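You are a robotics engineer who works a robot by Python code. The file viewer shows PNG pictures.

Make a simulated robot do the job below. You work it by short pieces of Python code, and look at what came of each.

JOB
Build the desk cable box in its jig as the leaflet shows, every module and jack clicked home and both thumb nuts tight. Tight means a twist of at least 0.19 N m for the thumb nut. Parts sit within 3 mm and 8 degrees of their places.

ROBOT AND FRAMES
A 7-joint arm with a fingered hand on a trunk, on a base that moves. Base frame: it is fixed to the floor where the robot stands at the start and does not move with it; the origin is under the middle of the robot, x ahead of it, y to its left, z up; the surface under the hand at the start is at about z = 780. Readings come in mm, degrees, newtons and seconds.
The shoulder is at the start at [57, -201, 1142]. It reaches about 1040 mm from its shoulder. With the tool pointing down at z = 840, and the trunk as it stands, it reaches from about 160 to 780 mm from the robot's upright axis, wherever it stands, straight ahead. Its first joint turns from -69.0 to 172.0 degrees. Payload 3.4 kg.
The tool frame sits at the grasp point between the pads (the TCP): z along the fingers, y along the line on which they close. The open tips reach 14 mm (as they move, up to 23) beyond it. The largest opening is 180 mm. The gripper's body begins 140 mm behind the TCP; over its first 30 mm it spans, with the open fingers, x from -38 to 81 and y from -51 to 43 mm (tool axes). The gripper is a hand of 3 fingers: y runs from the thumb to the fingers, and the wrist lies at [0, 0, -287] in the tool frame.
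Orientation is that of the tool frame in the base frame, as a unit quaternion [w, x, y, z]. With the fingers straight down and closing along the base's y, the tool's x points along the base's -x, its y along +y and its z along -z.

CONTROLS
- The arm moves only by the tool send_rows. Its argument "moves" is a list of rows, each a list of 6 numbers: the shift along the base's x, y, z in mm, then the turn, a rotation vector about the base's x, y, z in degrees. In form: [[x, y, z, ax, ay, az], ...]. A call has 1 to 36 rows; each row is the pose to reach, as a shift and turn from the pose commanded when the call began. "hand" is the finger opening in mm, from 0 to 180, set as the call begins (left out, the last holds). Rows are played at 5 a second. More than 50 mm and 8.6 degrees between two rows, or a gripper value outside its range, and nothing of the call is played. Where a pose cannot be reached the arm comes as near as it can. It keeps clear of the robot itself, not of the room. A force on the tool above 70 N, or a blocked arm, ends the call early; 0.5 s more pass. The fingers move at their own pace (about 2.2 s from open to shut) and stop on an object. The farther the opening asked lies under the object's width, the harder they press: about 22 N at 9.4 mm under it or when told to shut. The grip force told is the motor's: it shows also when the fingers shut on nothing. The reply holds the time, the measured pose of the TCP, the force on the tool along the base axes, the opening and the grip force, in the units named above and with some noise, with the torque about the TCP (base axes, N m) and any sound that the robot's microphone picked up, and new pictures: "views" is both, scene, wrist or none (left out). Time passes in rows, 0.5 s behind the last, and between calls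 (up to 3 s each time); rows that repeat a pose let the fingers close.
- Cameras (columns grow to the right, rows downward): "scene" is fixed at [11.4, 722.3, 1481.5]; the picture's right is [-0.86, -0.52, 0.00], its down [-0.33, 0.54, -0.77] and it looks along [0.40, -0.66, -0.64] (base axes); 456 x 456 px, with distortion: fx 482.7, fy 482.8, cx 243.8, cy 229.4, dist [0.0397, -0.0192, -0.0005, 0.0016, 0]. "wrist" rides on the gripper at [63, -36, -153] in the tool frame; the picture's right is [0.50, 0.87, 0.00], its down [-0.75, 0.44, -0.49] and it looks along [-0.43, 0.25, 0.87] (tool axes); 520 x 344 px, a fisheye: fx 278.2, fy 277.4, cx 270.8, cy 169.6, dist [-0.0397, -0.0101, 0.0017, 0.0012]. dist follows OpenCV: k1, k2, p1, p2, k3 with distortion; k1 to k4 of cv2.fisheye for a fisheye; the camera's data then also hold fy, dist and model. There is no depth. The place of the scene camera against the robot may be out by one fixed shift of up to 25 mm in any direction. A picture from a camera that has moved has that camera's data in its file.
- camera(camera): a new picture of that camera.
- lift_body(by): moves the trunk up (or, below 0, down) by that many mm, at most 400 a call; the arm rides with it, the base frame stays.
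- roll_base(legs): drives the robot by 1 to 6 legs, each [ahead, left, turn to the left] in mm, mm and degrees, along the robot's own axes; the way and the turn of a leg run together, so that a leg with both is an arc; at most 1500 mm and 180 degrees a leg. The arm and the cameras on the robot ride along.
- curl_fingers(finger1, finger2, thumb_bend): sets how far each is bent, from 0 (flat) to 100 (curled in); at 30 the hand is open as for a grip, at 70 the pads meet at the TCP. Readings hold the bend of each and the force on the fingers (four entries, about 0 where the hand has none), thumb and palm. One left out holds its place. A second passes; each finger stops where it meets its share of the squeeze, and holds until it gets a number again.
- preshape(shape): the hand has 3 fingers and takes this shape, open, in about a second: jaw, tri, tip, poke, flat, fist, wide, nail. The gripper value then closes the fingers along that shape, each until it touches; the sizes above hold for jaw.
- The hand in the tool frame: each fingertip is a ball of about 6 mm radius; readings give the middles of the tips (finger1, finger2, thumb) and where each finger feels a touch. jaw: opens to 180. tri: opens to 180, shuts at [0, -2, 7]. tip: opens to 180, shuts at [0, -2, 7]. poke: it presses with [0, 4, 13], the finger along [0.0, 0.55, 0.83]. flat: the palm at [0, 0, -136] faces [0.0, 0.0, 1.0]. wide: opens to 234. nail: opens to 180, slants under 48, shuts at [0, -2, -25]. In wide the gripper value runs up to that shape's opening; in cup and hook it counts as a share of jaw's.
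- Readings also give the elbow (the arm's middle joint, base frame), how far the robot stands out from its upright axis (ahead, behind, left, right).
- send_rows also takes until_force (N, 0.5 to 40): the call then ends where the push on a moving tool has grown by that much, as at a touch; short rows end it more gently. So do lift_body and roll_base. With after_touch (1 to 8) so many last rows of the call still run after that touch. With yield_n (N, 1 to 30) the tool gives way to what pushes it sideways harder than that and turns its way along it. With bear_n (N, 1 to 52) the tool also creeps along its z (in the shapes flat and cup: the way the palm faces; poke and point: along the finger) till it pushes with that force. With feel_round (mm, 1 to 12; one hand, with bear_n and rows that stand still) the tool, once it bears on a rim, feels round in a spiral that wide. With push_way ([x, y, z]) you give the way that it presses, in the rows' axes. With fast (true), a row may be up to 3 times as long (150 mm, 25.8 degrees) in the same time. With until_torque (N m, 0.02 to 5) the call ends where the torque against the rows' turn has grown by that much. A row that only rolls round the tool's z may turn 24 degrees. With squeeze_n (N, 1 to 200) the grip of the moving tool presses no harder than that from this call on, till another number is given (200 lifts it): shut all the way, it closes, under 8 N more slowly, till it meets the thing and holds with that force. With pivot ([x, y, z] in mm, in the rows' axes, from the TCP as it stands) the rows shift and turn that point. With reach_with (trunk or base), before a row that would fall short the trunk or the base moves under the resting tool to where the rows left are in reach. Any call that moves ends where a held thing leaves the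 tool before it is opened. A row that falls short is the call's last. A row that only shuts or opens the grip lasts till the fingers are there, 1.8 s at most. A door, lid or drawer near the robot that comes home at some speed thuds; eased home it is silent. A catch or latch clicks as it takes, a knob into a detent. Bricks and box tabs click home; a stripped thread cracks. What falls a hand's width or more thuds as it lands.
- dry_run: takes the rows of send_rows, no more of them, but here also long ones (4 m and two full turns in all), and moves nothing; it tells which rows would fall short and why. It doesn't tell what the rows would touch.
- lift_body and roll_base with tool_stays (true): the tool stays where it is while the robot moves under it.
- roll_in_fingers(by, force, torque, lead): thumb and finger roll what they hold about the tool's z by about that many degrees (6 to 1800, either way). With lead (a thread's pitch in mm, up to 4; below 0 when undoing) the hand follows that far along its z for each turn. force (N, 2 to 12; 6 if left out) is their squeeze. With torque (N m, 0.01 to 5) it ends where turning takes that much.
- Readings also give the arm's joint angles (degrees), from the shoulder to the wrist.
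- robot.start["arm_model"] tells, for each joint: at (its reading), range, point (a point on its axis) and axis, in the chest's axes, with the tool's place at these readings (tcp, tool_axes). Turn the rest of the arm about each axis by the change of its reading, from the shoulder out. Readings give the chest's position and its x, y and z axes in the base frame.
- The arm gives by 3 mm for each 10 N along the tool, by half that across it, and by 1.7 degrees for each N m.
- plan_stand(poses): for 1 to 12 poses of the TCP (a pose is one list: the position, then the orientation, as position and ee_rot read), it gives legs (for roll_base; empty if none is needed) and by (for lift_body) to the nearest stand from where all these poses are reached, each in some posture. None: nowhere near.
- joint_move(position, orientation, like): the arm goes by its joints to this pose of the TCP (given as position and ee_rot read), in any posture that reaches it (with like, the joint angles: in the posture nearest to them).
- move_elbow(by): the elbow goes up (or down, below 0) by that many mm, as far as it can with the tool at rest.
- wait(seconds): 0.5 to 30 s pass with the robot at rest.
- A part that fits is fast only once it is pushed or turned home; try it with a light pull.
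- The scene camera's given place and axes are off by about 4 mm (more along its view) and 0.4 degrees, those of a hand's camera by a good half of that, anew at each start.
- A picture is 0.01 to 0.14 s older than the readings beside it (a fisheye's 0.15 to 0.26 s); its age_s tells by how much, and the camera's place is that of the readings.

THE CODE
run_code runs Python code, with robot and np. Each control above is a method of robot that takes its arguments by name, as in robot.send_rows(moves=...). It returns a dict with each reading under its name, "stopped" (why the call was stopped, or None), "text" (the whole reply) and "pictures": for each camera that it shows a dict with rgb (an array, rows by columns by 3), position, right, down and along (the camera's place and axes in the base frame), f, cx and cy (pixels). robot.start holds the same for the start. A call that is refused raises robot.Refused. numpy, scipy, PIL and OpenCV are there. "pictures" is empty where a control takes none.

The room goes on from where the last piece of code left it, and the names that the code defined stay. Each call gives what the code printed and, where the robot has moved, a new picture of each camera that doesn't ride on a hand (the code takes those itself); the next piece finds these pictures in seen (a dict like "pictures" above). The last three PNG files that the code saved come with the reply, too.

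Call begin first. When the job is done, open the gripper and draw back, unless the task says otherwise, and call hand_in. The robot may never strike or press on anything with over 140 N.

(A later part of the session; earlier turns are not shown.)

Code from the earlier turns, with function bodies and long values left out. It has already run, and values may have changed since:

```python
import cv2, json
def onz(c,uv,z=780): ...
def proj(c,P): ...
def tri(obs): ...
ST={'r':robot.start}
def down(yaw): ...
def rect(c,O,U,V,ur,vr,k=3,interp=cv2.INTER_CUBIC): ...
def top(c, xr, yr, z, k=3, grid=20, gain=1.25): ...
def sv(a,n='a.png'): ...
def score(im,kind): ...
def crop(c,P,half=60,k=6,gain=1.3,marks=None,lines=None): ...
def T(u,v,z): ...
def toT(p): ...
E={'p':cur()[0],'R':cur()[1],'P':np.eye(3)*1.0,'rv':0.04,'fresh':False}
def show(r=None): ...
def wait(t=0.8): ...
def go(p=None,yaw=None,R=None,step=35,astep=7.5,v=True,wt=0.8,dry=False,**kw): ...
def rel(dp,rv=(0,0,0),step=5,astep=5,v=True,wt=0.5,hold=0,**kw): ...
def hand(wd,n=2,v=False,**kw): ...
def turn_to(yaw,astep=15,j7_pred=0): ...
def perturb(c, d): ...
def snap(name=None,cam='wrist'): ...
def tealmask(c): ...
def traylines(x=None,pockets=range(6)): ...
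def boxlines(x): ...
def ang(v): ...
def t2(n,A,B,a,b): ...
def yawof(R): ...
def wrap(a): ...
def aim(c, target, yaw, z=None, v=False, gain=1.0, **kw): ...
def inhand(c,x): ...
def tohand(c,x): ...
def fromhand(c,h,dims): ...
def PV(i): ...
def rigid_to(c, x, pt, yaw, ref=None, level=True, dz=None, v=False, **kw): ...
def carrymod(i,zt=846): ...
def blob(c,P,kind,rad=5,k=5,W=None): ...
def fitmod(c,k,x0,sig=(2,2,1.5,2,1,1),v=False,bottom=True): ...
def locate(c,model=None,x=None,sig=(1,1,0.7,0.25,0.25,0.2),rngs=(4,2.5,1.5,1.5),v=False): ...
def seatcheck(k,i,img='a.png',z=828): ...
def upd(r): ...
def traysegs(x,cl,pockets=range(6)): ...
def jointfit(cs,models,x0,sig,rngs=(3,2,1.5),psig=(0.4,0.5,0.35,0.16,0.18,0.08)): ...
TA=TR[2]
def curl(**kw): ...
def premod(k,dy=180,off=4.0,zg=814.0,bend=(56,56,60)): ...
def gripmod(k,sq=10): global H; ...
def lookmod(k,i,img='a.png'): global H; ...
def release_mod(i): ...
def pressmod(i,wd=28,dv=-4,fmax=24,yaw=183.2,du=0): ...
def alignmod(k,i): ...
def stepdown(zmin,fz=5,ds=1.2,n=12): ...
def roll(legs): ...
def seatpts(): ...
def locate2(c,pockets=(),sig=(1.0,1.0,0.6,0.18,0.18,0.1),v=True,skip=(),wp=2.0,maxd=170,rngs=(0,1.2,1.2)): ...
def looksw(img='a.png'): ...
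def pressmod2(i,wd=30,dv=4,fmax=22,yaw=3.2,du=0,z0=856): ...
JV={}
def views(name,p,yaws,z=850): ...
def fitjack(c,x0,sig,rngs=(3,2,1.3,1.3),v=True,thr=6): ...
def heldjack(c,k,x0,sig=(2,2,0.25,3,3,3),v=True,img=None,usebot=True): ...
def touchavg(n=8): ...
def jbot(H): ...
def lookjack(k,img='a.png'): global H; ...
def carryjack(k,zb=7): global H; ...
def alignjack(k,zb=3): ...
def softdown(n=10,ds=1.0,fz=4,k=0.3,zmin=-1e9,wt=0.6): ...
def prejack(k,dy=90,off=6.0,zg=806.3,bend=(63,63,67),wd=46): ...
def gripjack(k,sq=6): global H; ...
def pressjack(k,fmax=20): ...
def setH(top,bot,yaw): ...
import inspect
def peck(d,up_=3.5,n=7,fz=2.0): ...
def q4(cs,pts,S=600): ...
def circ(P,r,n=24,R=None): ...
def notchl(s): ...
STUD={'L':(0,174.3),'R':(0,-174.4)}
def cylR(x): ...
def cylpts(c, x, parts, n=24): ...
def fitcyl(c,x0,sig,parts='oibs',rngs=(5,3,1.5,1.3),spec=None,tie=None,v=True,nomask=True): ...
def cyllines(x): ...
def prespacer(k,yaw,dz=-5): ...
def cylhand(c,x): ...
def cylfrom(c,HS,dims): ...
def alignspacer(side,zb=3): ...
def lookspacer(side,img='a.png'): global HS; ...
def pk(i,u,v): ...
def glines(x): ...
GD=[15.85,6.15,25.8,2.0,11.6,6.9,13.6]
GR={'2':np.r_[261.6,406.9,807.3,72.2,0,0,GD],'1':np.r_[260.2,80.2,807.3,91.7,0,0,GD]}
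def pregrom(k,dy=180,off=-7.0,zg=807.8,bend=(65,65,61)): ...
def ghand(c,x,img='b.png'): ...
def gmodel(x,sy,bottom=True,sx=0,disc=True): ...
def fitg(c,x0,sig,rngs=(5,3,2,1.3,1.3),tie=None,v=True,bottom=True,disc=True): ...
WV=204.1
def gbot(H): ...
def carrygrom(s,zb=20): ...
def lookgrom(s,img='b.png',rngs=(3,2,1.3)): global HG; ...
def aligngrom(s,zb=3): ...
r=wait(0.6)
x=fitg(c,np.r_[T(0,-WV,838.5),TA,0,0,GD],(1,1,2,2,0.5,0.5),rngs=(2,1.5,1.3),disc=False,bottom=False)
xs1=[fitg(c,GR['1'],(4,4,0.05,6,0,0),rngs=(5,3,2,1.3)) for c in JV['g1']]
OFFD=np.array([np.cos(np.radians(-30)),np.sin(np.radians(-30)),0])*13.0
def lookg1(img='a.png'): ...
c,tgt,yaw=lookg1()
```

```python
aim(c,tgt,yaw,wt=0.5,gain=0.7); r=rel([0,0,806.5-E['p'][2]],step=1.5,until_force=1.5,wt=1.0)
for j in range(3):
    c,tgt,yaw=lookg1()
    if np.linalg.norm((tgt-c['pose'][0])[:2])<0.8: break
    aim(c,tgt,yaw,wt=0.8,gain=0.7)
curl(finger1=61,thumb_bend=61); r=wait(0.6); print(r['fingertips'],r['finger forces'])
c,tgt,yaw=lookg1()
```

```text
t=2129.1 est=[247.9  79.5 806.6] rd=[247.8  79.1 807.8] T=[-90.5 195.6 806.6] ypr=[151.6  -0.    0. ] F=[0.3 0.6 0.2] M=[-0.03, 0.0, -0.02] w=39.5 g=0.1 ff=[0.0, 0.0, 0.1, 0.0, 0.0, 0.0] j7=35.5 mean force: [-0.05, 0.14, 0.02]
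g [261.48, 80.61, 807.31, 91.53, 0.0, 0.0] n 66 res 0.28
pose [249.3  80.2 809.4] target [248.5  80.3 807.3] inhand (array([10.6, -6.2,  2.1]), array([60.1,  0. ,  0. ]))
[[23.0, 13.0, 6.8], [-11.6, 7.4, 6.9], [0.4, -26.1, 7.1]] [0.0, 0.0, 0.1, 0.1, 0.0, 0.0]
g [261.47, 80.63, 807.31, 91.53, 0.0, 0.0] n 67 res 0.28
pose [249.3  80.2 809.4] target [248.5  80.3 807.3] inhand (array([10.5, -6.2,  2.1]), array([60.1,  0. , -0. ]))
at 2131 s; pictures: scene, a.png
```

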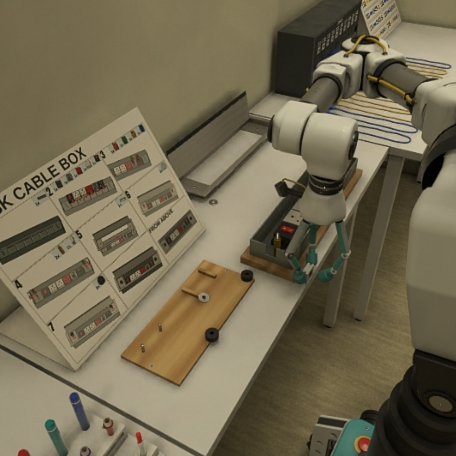

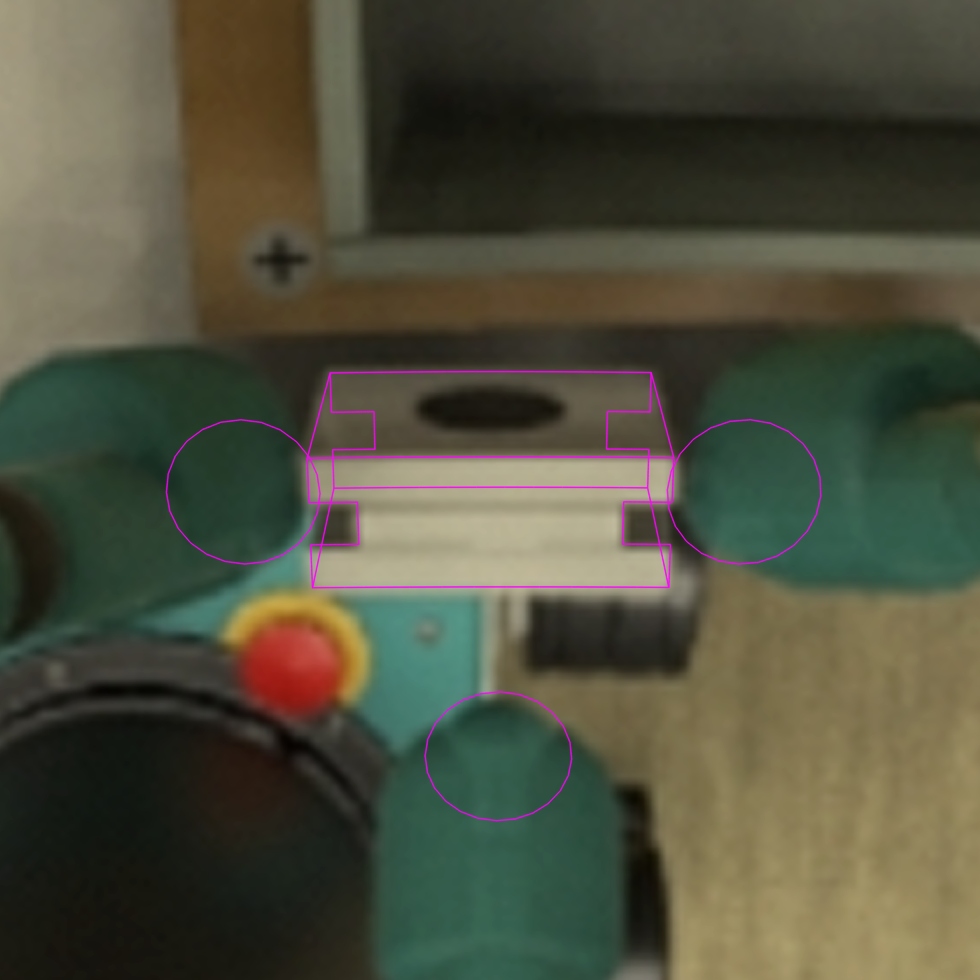

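```python
for b in (62.5,64,66):
    curl(finger1=b,thumb_bend=b); r=wait(0.6); print(b,r['fingertips'],r['finger forces'],r.get('touch'),r['mean force'])
c=snap(); x=fitg(c,GR['1'],(2,2,0.1,3,2,5),rngs=(4,3,2,1.3)); ghand(c,x)
```

```text
62.5 [[22.2, 11.9, 7.4], [-11.6, 7.4, 6.9], [-0.2, -25.0, 6.6]] [0.9, 0.0, 0.1, 0.0, 0.9, 0.0] [[18.9, 8.3, 7.3], None, [3.4, -19.6, 7.4]] [0.01, 0.41, -0.18]
64 [[21.1, 13.7, 7.4], [-11.6, 7.4, 6.9], [0.2, -20.2, 7.1]] [4.7, 0.0, 0.0, 0.1, 4.6, 0.0] [[19.5, 10.6, 8.1], None, [1.6, -18.3, 6.8]] [0.14, 0.01, 0.26]
66 [[20.4, 14.4, 7.5], [-11.6, 7.4, 6.9], [-0.2, -20.1, 8.0]] [3.9, 0.1, 0.1, 0.0, 4.1, 0.1] [[18.9, 10.5, 8.2], None, [1.8, -16.2, 7.7]] [-0.17, 0.6, 0.54]
g [258.97, 77.18, 807.33, 93.62, -0.03, -0.42] n 60 res 0.25
inhand (array([ 9.9, -2. ,  2.3]), array([58. , -0. ,  0.4])) bottom [10.1 -2.1 28.1]
at 2136 s; pictures: scene, b.png
```

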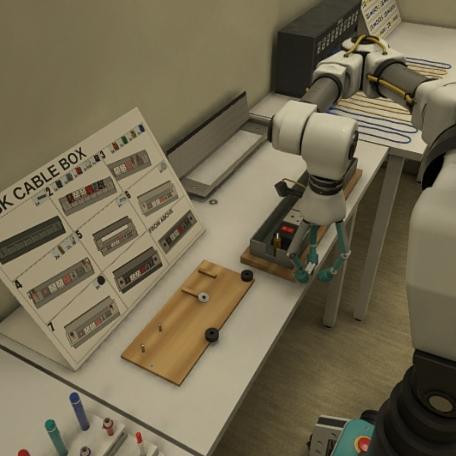

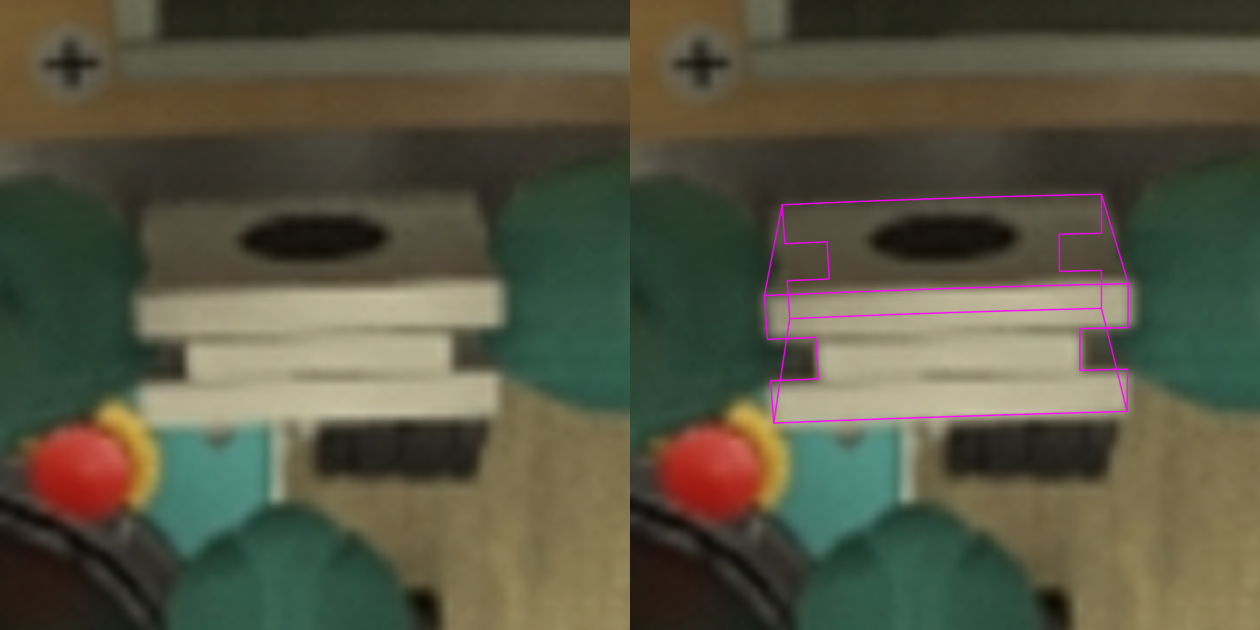

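```python
HG=tohand(c,x)
rel([0,0,4],step=1.5,until_force=2,wt=0.8); rel([4,0,0],step=2,until_force=2,wt=0.6,v=False)
c=snap(); x=fitg(c,fromhand(c,HG,GD),(1,1,0.05,2,2,3),rngs=(3,2,1.3)); ghand(c,x,'a.png'); HG=tohand(c,x)
if min(ST['r']['finger forces'][0],ST['r']['finger forces'][4])>2:
    rel([0,85,0],step=4,until_force=2,wt=0.6,v=False); rel([35,25,0],step=4,until_force=2,wt=1)
    c=snap(); x=fitg(c,fromhand(c,HG,GD),(1,1,0.05,2,2,3),rngs=(3,2,1.3)); ghand(c,x); HG=tohand(c,x)
```

```text
t=2137.6 est=[247.8  79.5 810.6] rd=[246.7  78.7 810.9] T=[-90.6 195.6 810.6] ypr=[151.7  -0.    0. ] F=[-0.9  0.9  0.3] M=[-0.02, 0.05, 0.0] w=25.6 g=3.9 ff=[4.0, 0.0, 0.0, 0.0, 3.8, 0.0] j7=35.6 mean force: [0.07, -0.24, -0.22] | touch: [[18.8, 11.1, 7.9], -, [1.7, -16.0, 9.1]]
g [263.06, 75.83, 811.23, 94.17, -0.31, -1.11] n 61 res 0.25
inhand (array([10. , -1.8,  2.3]), array([57.6, -0.3,  1.2])) bottom [10.4 -2.2 28.1]
t=2148.3 est=[287.  189.4 810.9] rd=[287.5 189.5 812.6] T=[-45.4 303.2 810.9] ypr=[151.7  -0.    0. ] F=[ 0.2  0.4 -0.3] M=[0.01, 0.01, 0.01] w=25.6 g=3.6 ff=[3.9, 0.1, 0.0, 0.0, 3.8, 0.0] j7=40.7 mean force: [-0.16, 0.12, -0.19] | touch: [[18.4, 10.6, 8.1], -, [2.2, -16.4, 7.8]]
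g [296.48, 187.23, 810.85, 94.38, -0.01, -0.58] n 59 res 0.25
inhand (array([10. , -2. ,  2.3]), array([57.3, -0. ,  0.7])) bottom [10.3 -2.2 28.1]
at 2148 s; pictures: scene, a.png, b.png
```

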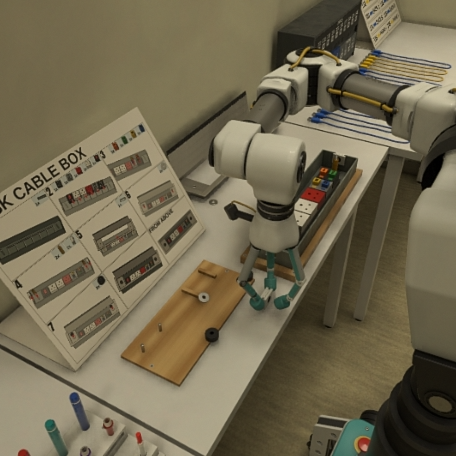

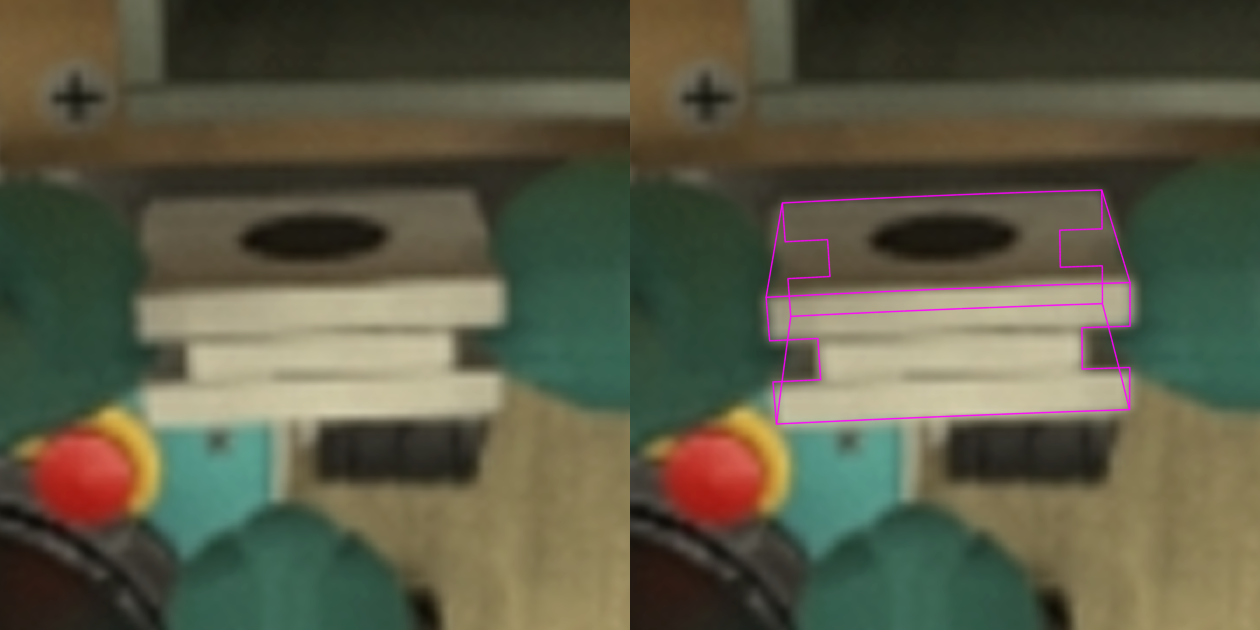

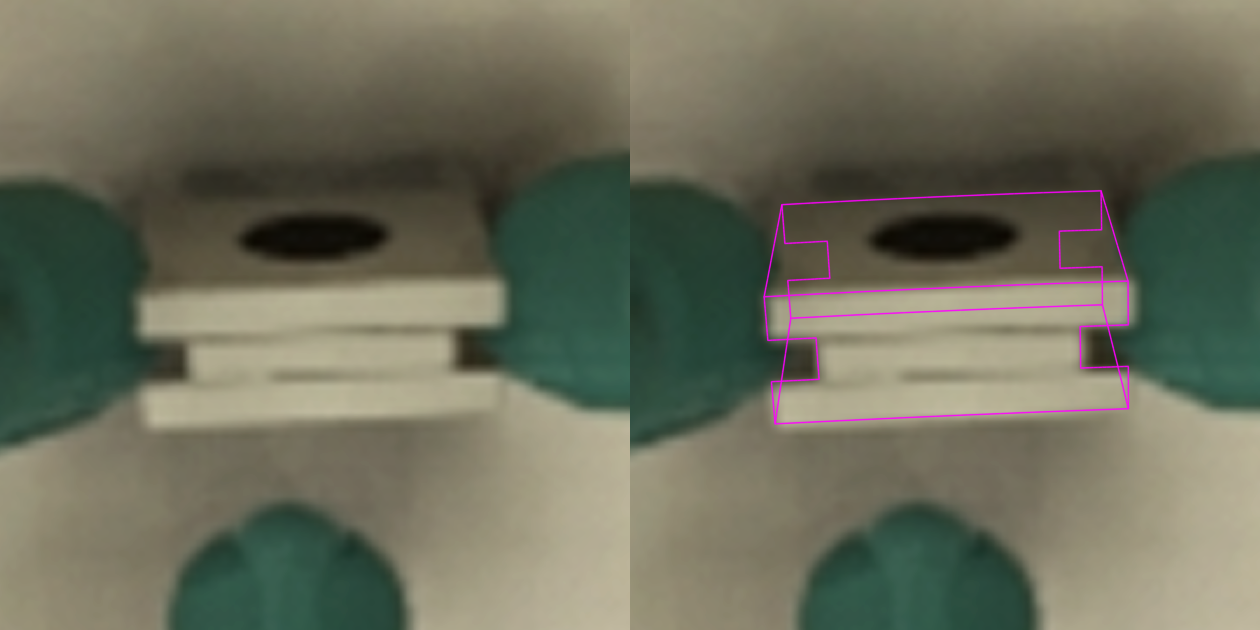

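```python
softdown(8,ds=1,fz=0.8)
curl(finger1=61,thumb_bend=61); wait(0.6); curl(finger1=58,thumb_bend=58); wait(0.6)
c=snap(); x0=fromhand(c,HG,GD); x0[2]=807.3; x0[4:6]=0; x=fitg(c,x0,(3,3,0.08,3,0,0)); GR['1']=x
rel([0,0,30],step=3,v=False)
c=pregrom('1',dy=0,off=-7.7,zg=807.3); show()
```

```text
809.9 [286.7, 190.5, 809.7] [ 0.3 -0.3 -0.4] [3.9, 0.0] 3.8
808.9 [288.5, 188.8, 808.6] [-0.1  0.1 -0.3] [3.9, 0.1] 3.9
807.9 [288.5, 188.8, 808.6] [ 0.2  0.4 -0. ] [3.9, 0.0] 3.8
807.0 [288.2, 189.5, 808.2] [0.2 0.1 0.1] [4.0, 0.0] 4.1
806.0 [287.2, 189.1, 806.8] [1.  0.  2.9] [4.2, 0.0] 4.2
g [301.33, 185.49, 807.3, 96.65, 0.0, 0.0] n 33 res 0.32
[[ 14.5   9.    6.5]
 [-15.5   9.2   6.5]
 [ -0.4 -27.4   7.6]] [0.0, 0.0, 0.1, 0.0, 0.1, 0.0]
g [300.06, 188.13, 807.3, 96.4, 0.0, 0.0] n 80 res 0.3
pose [293.5 183.9 829.7] target [292.4 187.3 807.3] inhand (array([-3.5, -7. , 22.4]), array([ 0.4, -0.1, -0.1]))
g [300.85, 189.82, 807.31, 95.87, 0.0, 0.0] n 83 res 0.3
pose [294.  188.3 808.2] target [293.2 189.  807.3] inhand (array([-0.8, -7. ,  0.9]), array([ 0.2, -0.1, -0.1]))
g [300.25, 190.63, 807.31, 96.47, 0.0, 0.0] n 84 res 0.29
pose [292.4 190.1 808.2] target [292.6 189.8 807.3] inhand (array([ 0.4, -7.9,  0.9]), array([-0.2,  0. , -0.1]))
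t=2180.0 est=[292.  188.6 807.3] rd=[291.5 189.6 806.6] T=[-40.4 302.1 807.3] ypr=[96.1  0.  -0. ] F=[ 0.9 -0.5  0.3] M=[-0.01, 0.0, 0.0] w=24.1 g=0.1 ff=[0.0, 0.0, 0.0, 0.0, 0.0, 0.0] j7=95.2 mean force: [-0.12, 0.1, -0.1]
at 2180 s; pictures: scene, a.png, b.png
```

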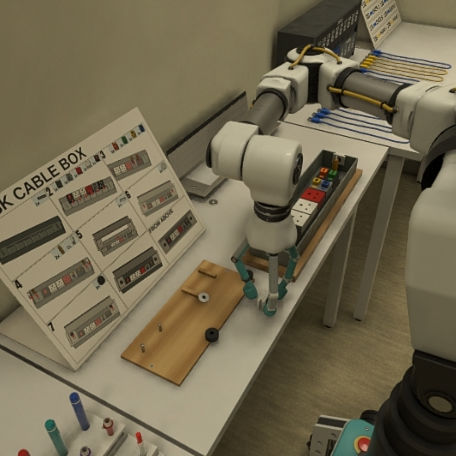

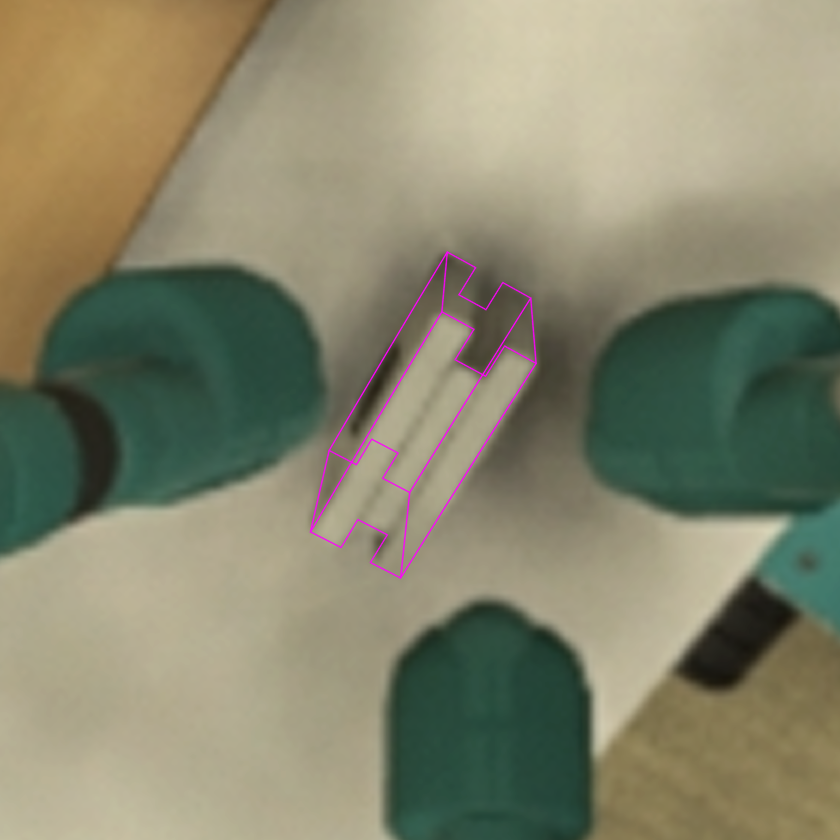

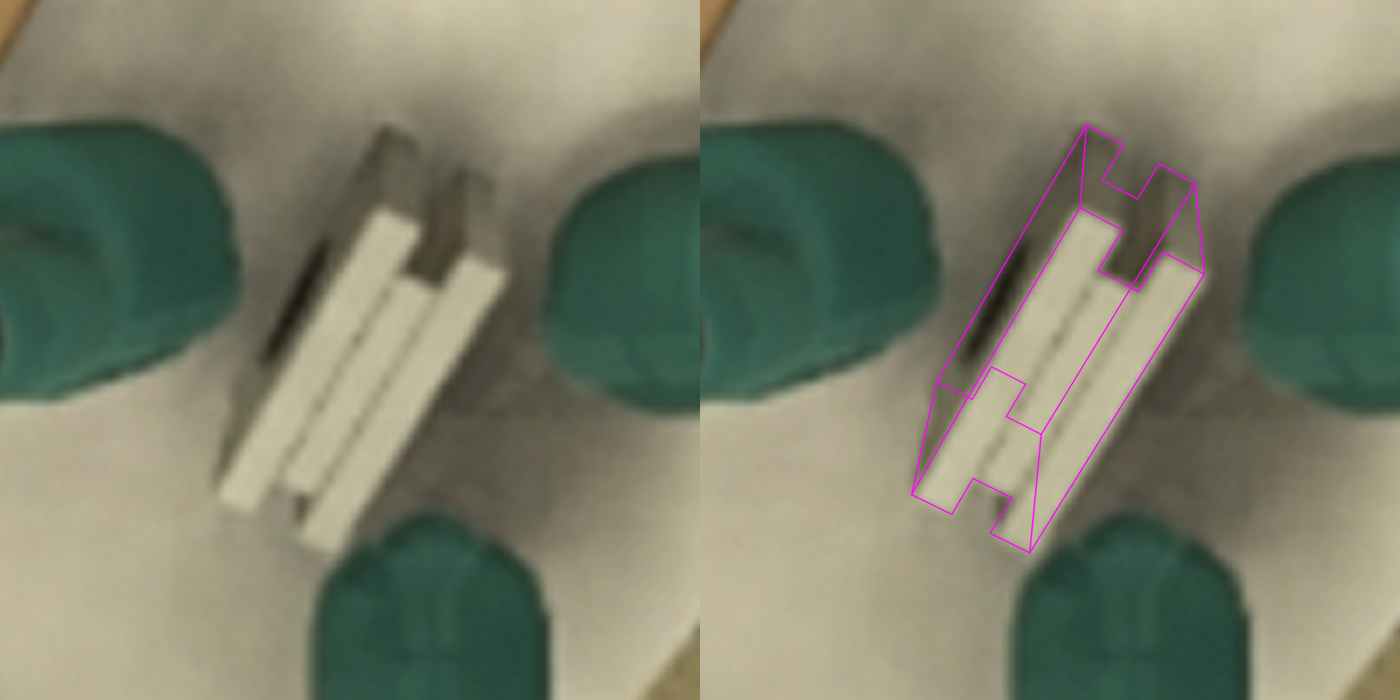

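```python
curl(finger1=67,finger2=67,thumb_bend=63); r=wait(0.6); print(r['fingertips'],r['finger forces'],r.get('touch'))
curl(finger1=71,finger2=71,thumb_bend=70); r=wait(1.0); print(r['fingertips'],r['finger forces'],r.get('touch'),r['mean force'])
c=snap(); x=fitg(c,GR['1'],(1.5,1.5,0.05,2,1,2),rngs=(3,2,1.5,1.3),disc=False); ghand(c,x,None); HG=tohand(c,x); HG=(HG[0]*[1,1,0]+[0,0,0.2],HG[1])
rel([0,0,15],step=3,wt=1.0)
c=snap(); x=fitg(c,fromhand(c,HG,GD),(1,1,0.05,2,2,2),rngs=(2.5,1.5,1.3),disc=False); ghand(c,x,'a.png'); HG=tohand(c,x)
carrygrom(1); c,x,e,dy,tl=lookgrom(1)
```

```text
[[12.1, 6.8, 7.5], [-10.2, 7.1, 6.9], [-0.2, -21.8, 6.8]] [0.0, 0.0, 0.0, 0.0, 0.0, 0.0] None
[[4.7, 3.3, 7.0], [-5.4, 3.2, 6.6], [-0.2, -18.6, 8.5]] [3.4, 3.7, 0.0, 0.0, 4.7, 0.1] [[2.7, 0.0, 7.8], [-2.3, 0.6, 6.5], [0.2, -14.6, 8.4]] [0.09, 0.11, 0.39]
g [300.14, 190.54, 807.31, 95.98, 0.05, 1.55] n 53 res 0.24
inhand (array([ 0.4, -7.7,  1. ]), array([ 0.3,  0.1, -1.7])) bottom [ 0.5 -7.  26.8]
t=2186.1 est=[292.1 188.7 822.3] rd=[293.2 190.  821.1] T=[-40.4 302.2 822.3] ypr=[96.1  0.  -0. ] F=[ 0.6  0.3 -0.6] M=[0.0, -0.01, 0.0] w=7.7 g=5.2 ff=[3.6, 3.8, 0.0, 0.0, 4.6, 0.1] j7=95.3 mean force: [-0.16, 0.09, 0.04] | touch: [[3.1, 0.1, 7.6], [-3.4, -0.1, 7.3], [-0.1, -13.8, 9.8]]
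g [300.09, 189.02, 822.29, 95.96, -1.11, 2.58] n 50 res 0.23
inhand (array([ 0.8, -8. ,  0.2]), array([ 0.2, -1.2, -2.7])) bottom [ 0.3 -6.8 26. ]
t=2199.2 est=[337.4  84.9 884.6] rd=[338.   84.8 883.6] T=[ -0.8 196.1 884.6] ypr=[-176.7    1.2   -2.7] F=[0.1 0.5 0.9] M=[-0.01, -0.01, -0.01] w=7.6 g=6.9 ff=[3.5, 4.0, 0.0, 0.1, 4.5, 0.0] j7=-11.1 mean force: [0.09, 0.12, 0.05] | touch: [[3.7, 0.5, 6.7], [-3.4, 0.0, 6.4], [-0.2, -14.2, 9.5]]
locate [-0.14, -0.01, 0.03, 0.01, 0.01, 0.0] edges 27 25 pts 0 
inhand (array([ 0.8, -8.1,  0.2]), array([-0.1, -0.8, -3.9])) | bottom-notch (u,v,z) [2.35, -0.34, 19.45] dyaw -0.04 tilt xy [-1.0, -0.38]
at 2199 s; pictures: scene, a.png, b.png
```

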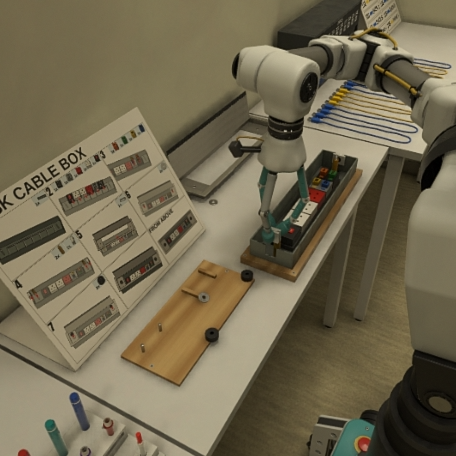

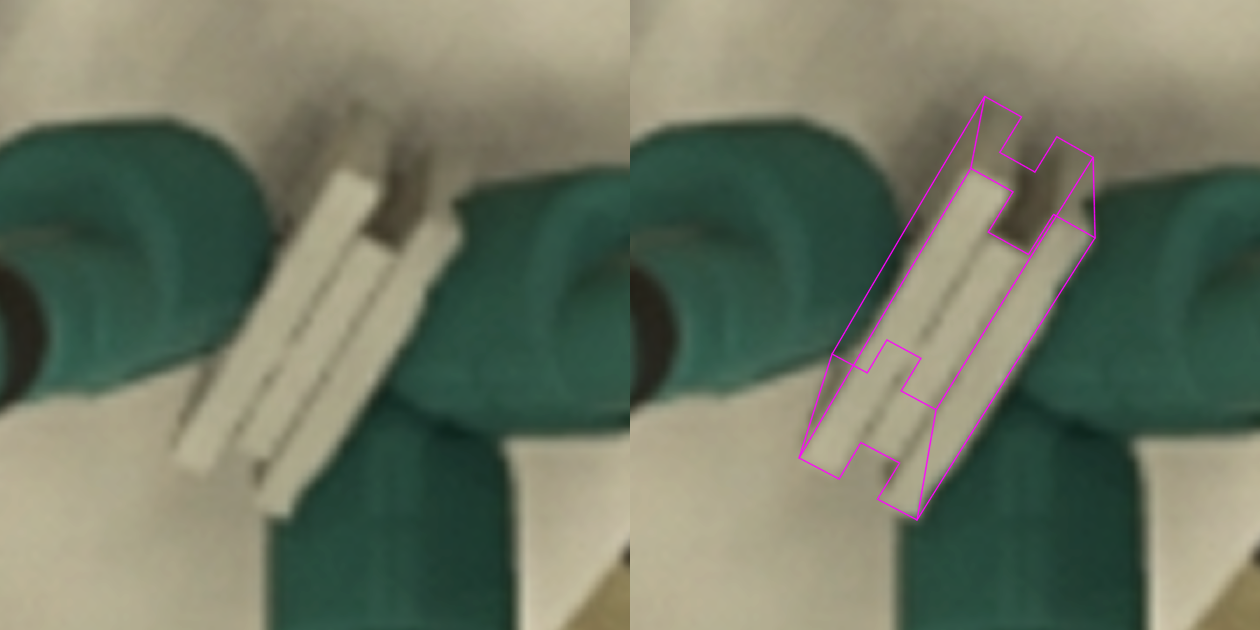

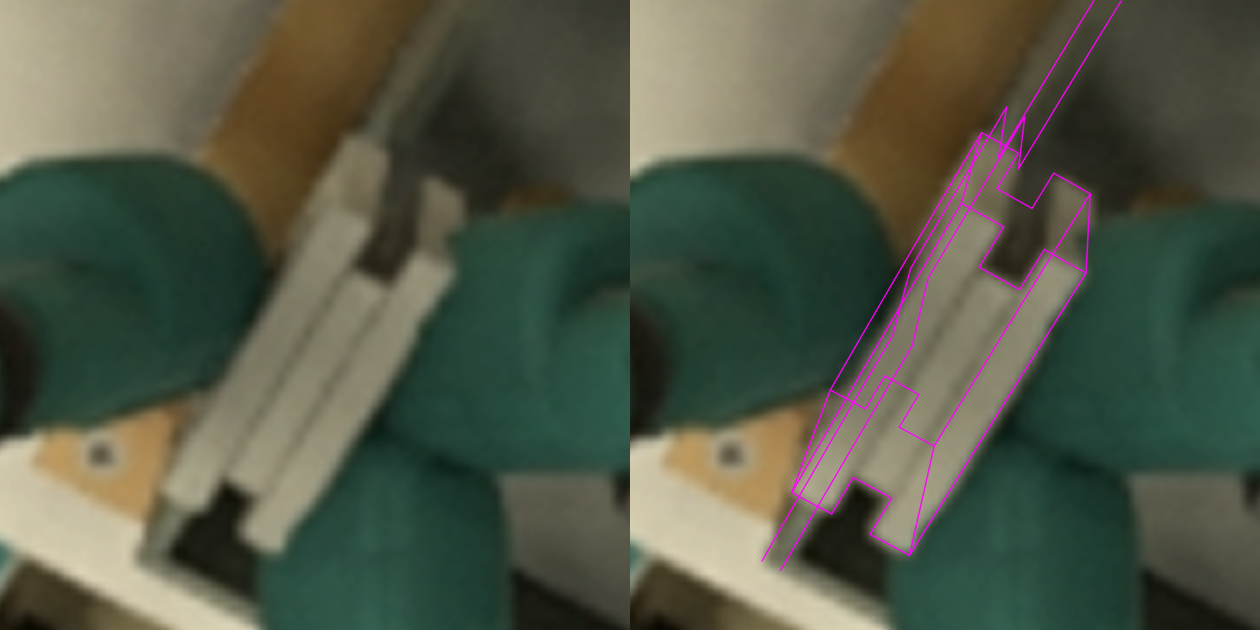

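```python
c0=snap(); print(c0['pose'][0],E['p'])
for rg in ((4,2.5,1.2,1.2),(2.5,1.5,1.2)):
    c=locate2(c0,rngs=rg,maxd=220)
    print(toT(c['pose'][0]))
sv(crop(c,T(0,190,839),100,6,gain=1.4,lines=traylines(pockets=())+notchl(1)+[circ(T(*STUD['L'],852.5),3)],marks=[p[0] for p in seatpts()]),'a.png')
```

```text
[339.8  85.1 884. ] [337.4  84.9 884.6]
locate [-0.24, 0.12, -0.08, 0.03, 0.01, -0.0] edges 27 26 pts 1 1.73
[  1.3 196.2 883.9]
locate [-0.24, 0.12, -0.08, 0.03, 0.01, -0.0] edges 27 26 pts 1 1.73
[  1.3 196.2 883.9]
at 2199 s; pictures: a.png
```

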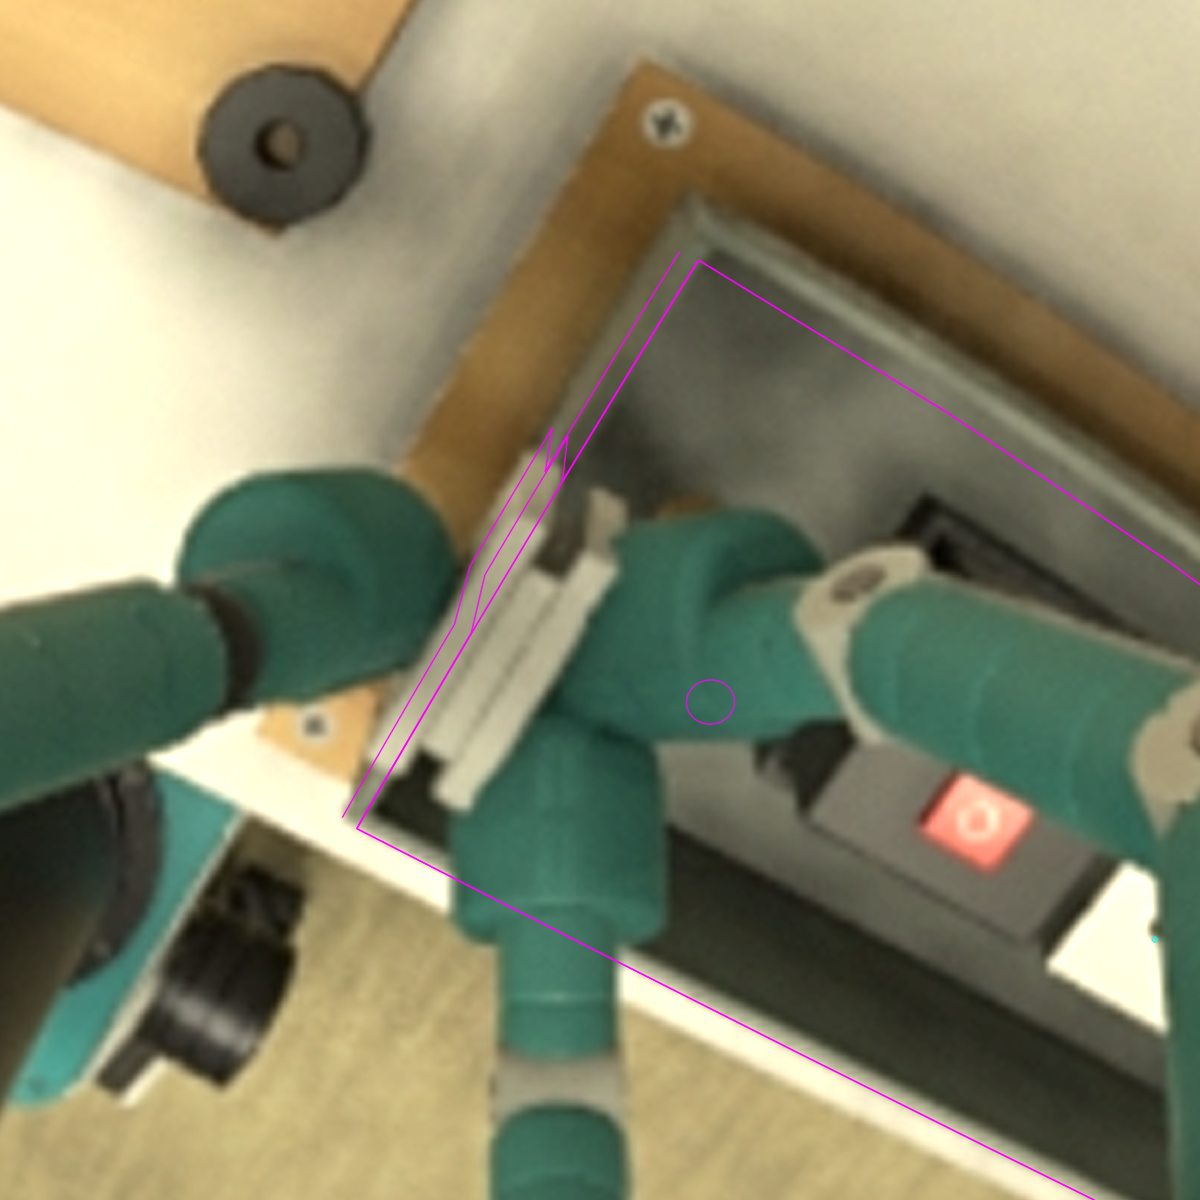

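```python
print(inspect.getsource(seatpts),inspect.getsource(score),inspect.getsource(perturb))
def screwblob(c,P,rad=5,k=6):
    # bright-grey head on orange wood: use blue-minus-red, centroid
    W=rad+7; uv=proj(c,P)[0]
    if not(12<uv[0]<508 and 12<uv[1]<332): return None
    im=rect(c,P,[1,0,0],[0,-1,0],(-W,W+1e-3),(-W-1e-3,W),k).astype(np.float32)
    g=(im[...,2]+1)/(im[...,0]+1); L=im.mean(2)
    yy,xx=np.mgrid[:g.shape[0],:g.shape[1]]; X_=xx/k-W;Y_=yy/k-W
    s=cv2.GaussianBlur(g,(0,0),k*1.6)-cv2.GaussianBlur(g,(0,0),k*3.2)
    i=np.argmax(np.where(np.hypot(X_,Y_)<rad,s,-1e9))
    if s.flat[i]<0.03 or np.hypot(X_.flat[i],Y_.flat[i])>rad-0.3: return None
    # refine on the dark cross
    d=cv2.GaussianBlur(L,(0,0),k*0.9); m=np.hypot(X_-X_.flat[i],Y_-Y_.flat[i])<1.6; j=np.argmin(np.where(m,d,1e9))
    q=(X_.flat[j],Y_.flat[j]) if np.hypot(X_.flat[j]-X_.flat[i],Y_.flat[j]-Y_.flat[i])<1.3 else (X_.flat[i],Y_.flat[i])
    out=proj(c,np.array(P)+[q[0],q[1],0])[0]
    if tealmask(c)[int(out[1])-4:int(out[1])+5,int(out[0])-4:int(out[0])+5].sum(): return None
    return out
SCR={}
for nm,su,sv_,vs in (('NL',-1,1,[JV['endL'][i] for i in (0,2,3)]),('FL',1,1,[JV['endL'][i] for i in (0,2,3)]),('NR',-1,-1,JV['endR']),('FR',1,-1,JV['endR'])):
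    P=T(su*54.5,sv_*212,801); ob=[(c,screwblob(c,P)) for c in vs]; ob=[o for o in ob if o[1] is not None]
    print(nm,[toT(onz(*o,z=801)).round(1).tolist() for o in ob], (toT(tri(ob)[0]),tri(ob)[1]) if len(ob)>1 else '')
```

```text
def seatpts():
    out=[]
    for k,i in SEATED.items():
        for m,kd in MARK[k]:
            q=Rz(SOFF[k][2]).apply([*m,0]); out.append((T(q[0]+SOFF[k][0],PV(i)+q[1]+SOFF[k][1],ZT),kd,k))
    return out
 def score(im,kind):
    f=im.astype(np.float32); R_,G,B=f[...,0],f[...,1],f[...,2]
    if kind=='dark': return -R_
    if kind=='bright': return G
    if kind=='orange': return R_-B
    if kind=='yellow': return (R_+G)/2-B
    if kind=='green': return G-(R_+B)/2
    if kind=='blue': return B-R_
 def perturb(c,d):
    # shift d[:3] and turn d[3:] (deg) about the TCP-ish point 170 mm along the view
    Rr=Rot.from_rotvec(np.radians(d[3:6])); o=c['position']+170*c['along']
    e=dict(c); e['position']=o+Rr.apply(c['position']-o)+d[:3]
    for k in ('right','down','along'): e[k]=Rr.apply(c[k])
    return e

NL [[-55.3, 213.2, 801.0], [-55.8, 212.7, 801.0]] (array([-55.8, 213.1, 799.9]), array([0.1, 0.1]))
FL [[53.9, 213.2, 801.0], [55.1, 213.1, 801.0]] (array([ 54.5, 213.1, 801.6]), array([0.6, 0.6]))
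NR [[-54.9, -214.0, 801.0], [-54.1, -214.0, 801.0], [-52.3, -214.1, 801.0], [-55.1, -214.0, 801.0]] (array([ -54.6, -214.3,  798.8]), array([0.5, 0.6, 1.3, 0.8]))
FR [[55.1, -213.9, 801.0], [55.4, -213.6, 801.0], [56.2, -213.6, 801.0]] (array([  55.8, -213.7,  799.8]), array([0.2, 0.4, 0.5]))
at 2199 s; pictures: none, as the robot has not moved
```

```python
SCR={'NL':T(-55.4,213.1,800.3),'FL':T(54.6,213.1,800.3),'NR':T(-54.8,-214,800.3),'FR':T(55.3,-213.8,800.3)}
_loc2=locate2
def shiftcam(c,d):
    c2=perturb(c,np.r_[d,0,0,0]); c2['pose']=(c['pose'][0]+d,c['pose'][1]); return c2
def locate2(c,v=True,**kw):
    ds=[]
    for k,P in SCR.items():
        if np.linalg.norm((P-c['pose'][0])[:2])<130:
            q=screwblob(c,P,rad=6)
            if q is not None: ds.append(P-onz(c,q,z=P[2]))
    if ds:
        d=np.mean(ds,0)
        if v: print('screws',np.round(ds,1)[:,:2].tolist(),end=' ')
        if len(ds)==1 or np.ptp(ds,axis=0).max()<3: c=shiftcam(c,d)
    return _loc2(c,v=v,**kw)
c=locate2(c0); print(toT(c['pose'][0]))
sv(crop(c,T(0,190,839),100,6,gain=1.4,lines=traylines(pockets=())+notchl(1),marks=list(SCR.values())),'a.png')
c,x,e=aligngrom(1,3); show()
```

```text
screws [[-2.5, 0.2]] locate [-0.72, -0.03, 0.09, 0.05, 0.02, 0.35] edges 27 23 pts 0 
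[ -1.7 196.5 884.1]
screws [[-2.5, 0.2]] locate [-0.72, -0.03, 0.09, 0.05, 0.02, 0.35] edges 27 22 pts 0 
inhand (array([ 0.8, -8.1,  0.2]), array([-0. , -0.7, -4. ])) | bottom-notch (u,v,z) [-0.77, 0.05, 19.53] dyaw 0.22 tilt xy [-1.06, -0.45]
screws [[-1.3, -0.2], [-0.8, -0.2]] locate [-0.5, -0.02, 0.08, 0.46, 0.02, 0.04] edges 27 22 pts 0 
inhand (array([ 0.8, -8.2,  0.2]), array([ 0.5, -0.8, -4. ])) | bottom-notch (u,v,z) [0.3, -0.18, 4.3] dyaw -0.53 tilt xy [0.01, 0.01]
t=2202.5 est=[338.4  84.6 867.9] rd=[339.4  84.6 868.3] T=[  0.2 195.7 867.9] ypr=[-176.7    0.9   -3.5] F=[0.7 0.4 1.1] M=[0.0, 0.02, -0.03] w=7.6 g=6.1 ff=[3.6, 3.9, 0.0, 0.0, 4.4, 0.0] j7=-12.1 mean force: [0.07, 0.07, -0.09] | touch: [[3.1, 0.0, 6.5], [-3.4, -0.6, 5.7], [0.2, -14.1, 9.2]]
at 2202 s; pictures: scene, a.png, b.png
```

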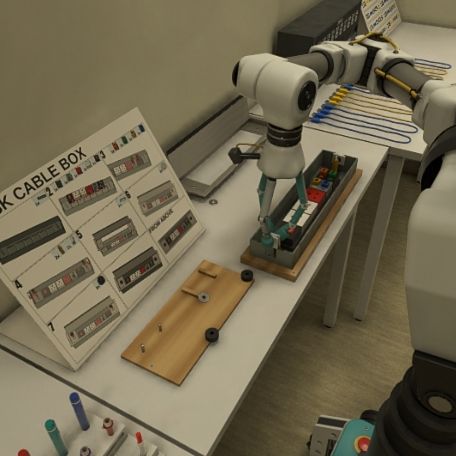

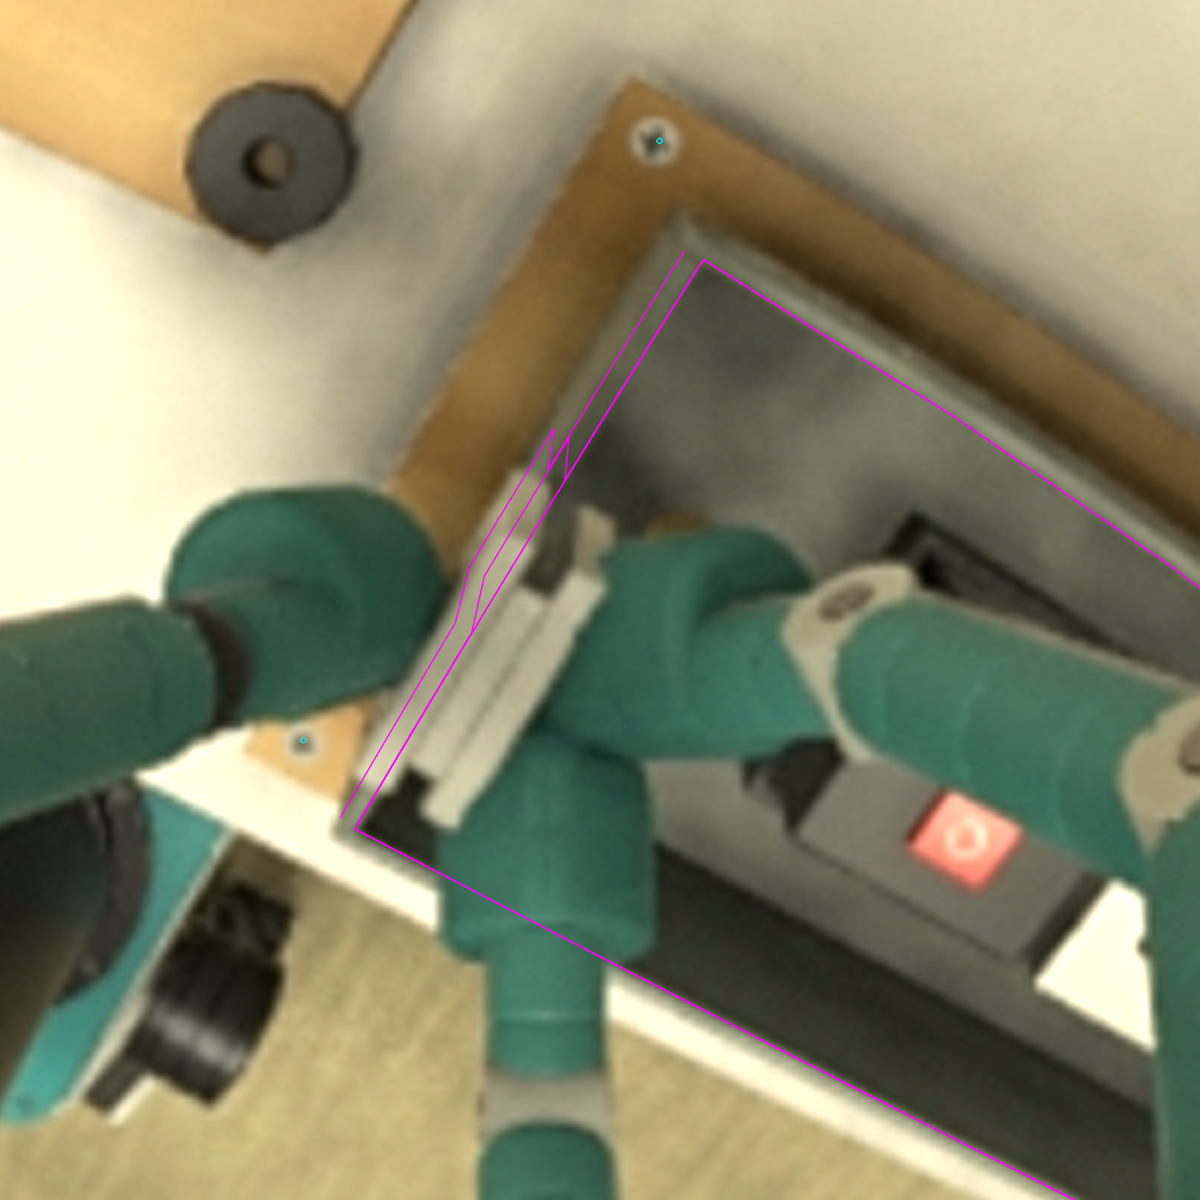

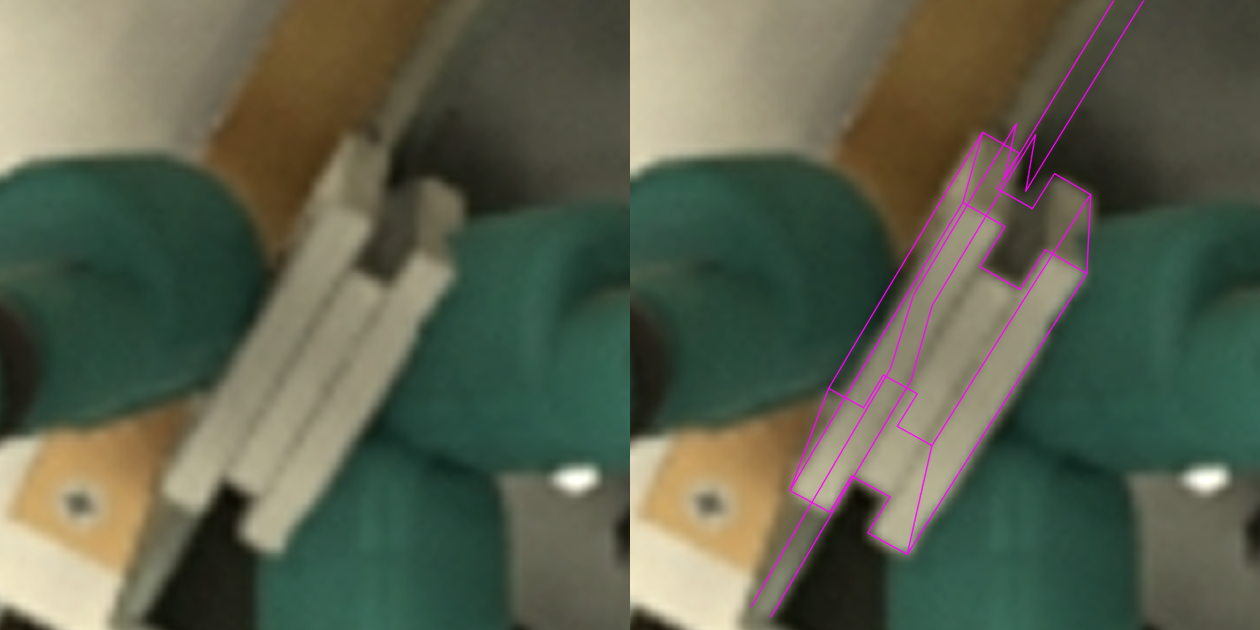

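```python
softdown(11,fz=1.8); c,x,e,dy,tl=lookgrom(1)
```

```text
867.0 [338.1, 84.6, 867.8] [-0.2 -0.5 -0.1] [3.6, 3.9] 4.6
866.0 [339.3, 84.9, 865.5] [-0.2  0.2  0.2] [3.6, 3.9] 4.5
865.0 [337.6, 84.9, 865.9] [-0.2  0.1 -0.2] [3.6, 3.9] 4.6
864.0 [338.9, 85.6, 864.5] [ 0.1  0.1 -0.2] [3.6, 3.8] 4.5
863.0 [338.3, 84.2, 862.0] [-0.1 -0.2  0.3] [3.7, 4.0] 4.6
861.9 [337.6, 84.5, 860.5] [0.3 0.5 0. ] [3.7, 4.0] 4.6
860.9 [337.6, 84.6, 860.6] [-0.3 -0.5 -0.1] [3.5, 4.0] 4.6
859.9 [337.3, 85.5, 859.5] [ 0.  -0.4 -0.3] [3.6, 4.0] 4.5
858.9 [338.5, 85.2, 858.9] [ 0.  -0.1 -0.3] [3.6, 4.0] 4.6
857.9 [337.7, 84.6, 858.3] [ 0.1 -0.2  0.1] [3.7, 4.1] 4.5
856.9 [338.2, 83.7, 857.6] [0.1 0.1 0.1] [3.6, 4.0] 4.6
screws [[-1.5, 0.0], [-1.8, 0.3]] locate [0.04, 0.0, -0.01, 0.11, 0.0, 0.05] edges 29 29 pts 0 
inhand (array([ 0.8, -8.2,  0.2]), array([ 0.7, -0.7, -4.9])) | bottom-notch (u,v,z) [0.15, -0.35, -5.74] dyaw -0.79 tilt xy [-1.27, -0.1]
at 2214 s; pictures: scene, b.png
```

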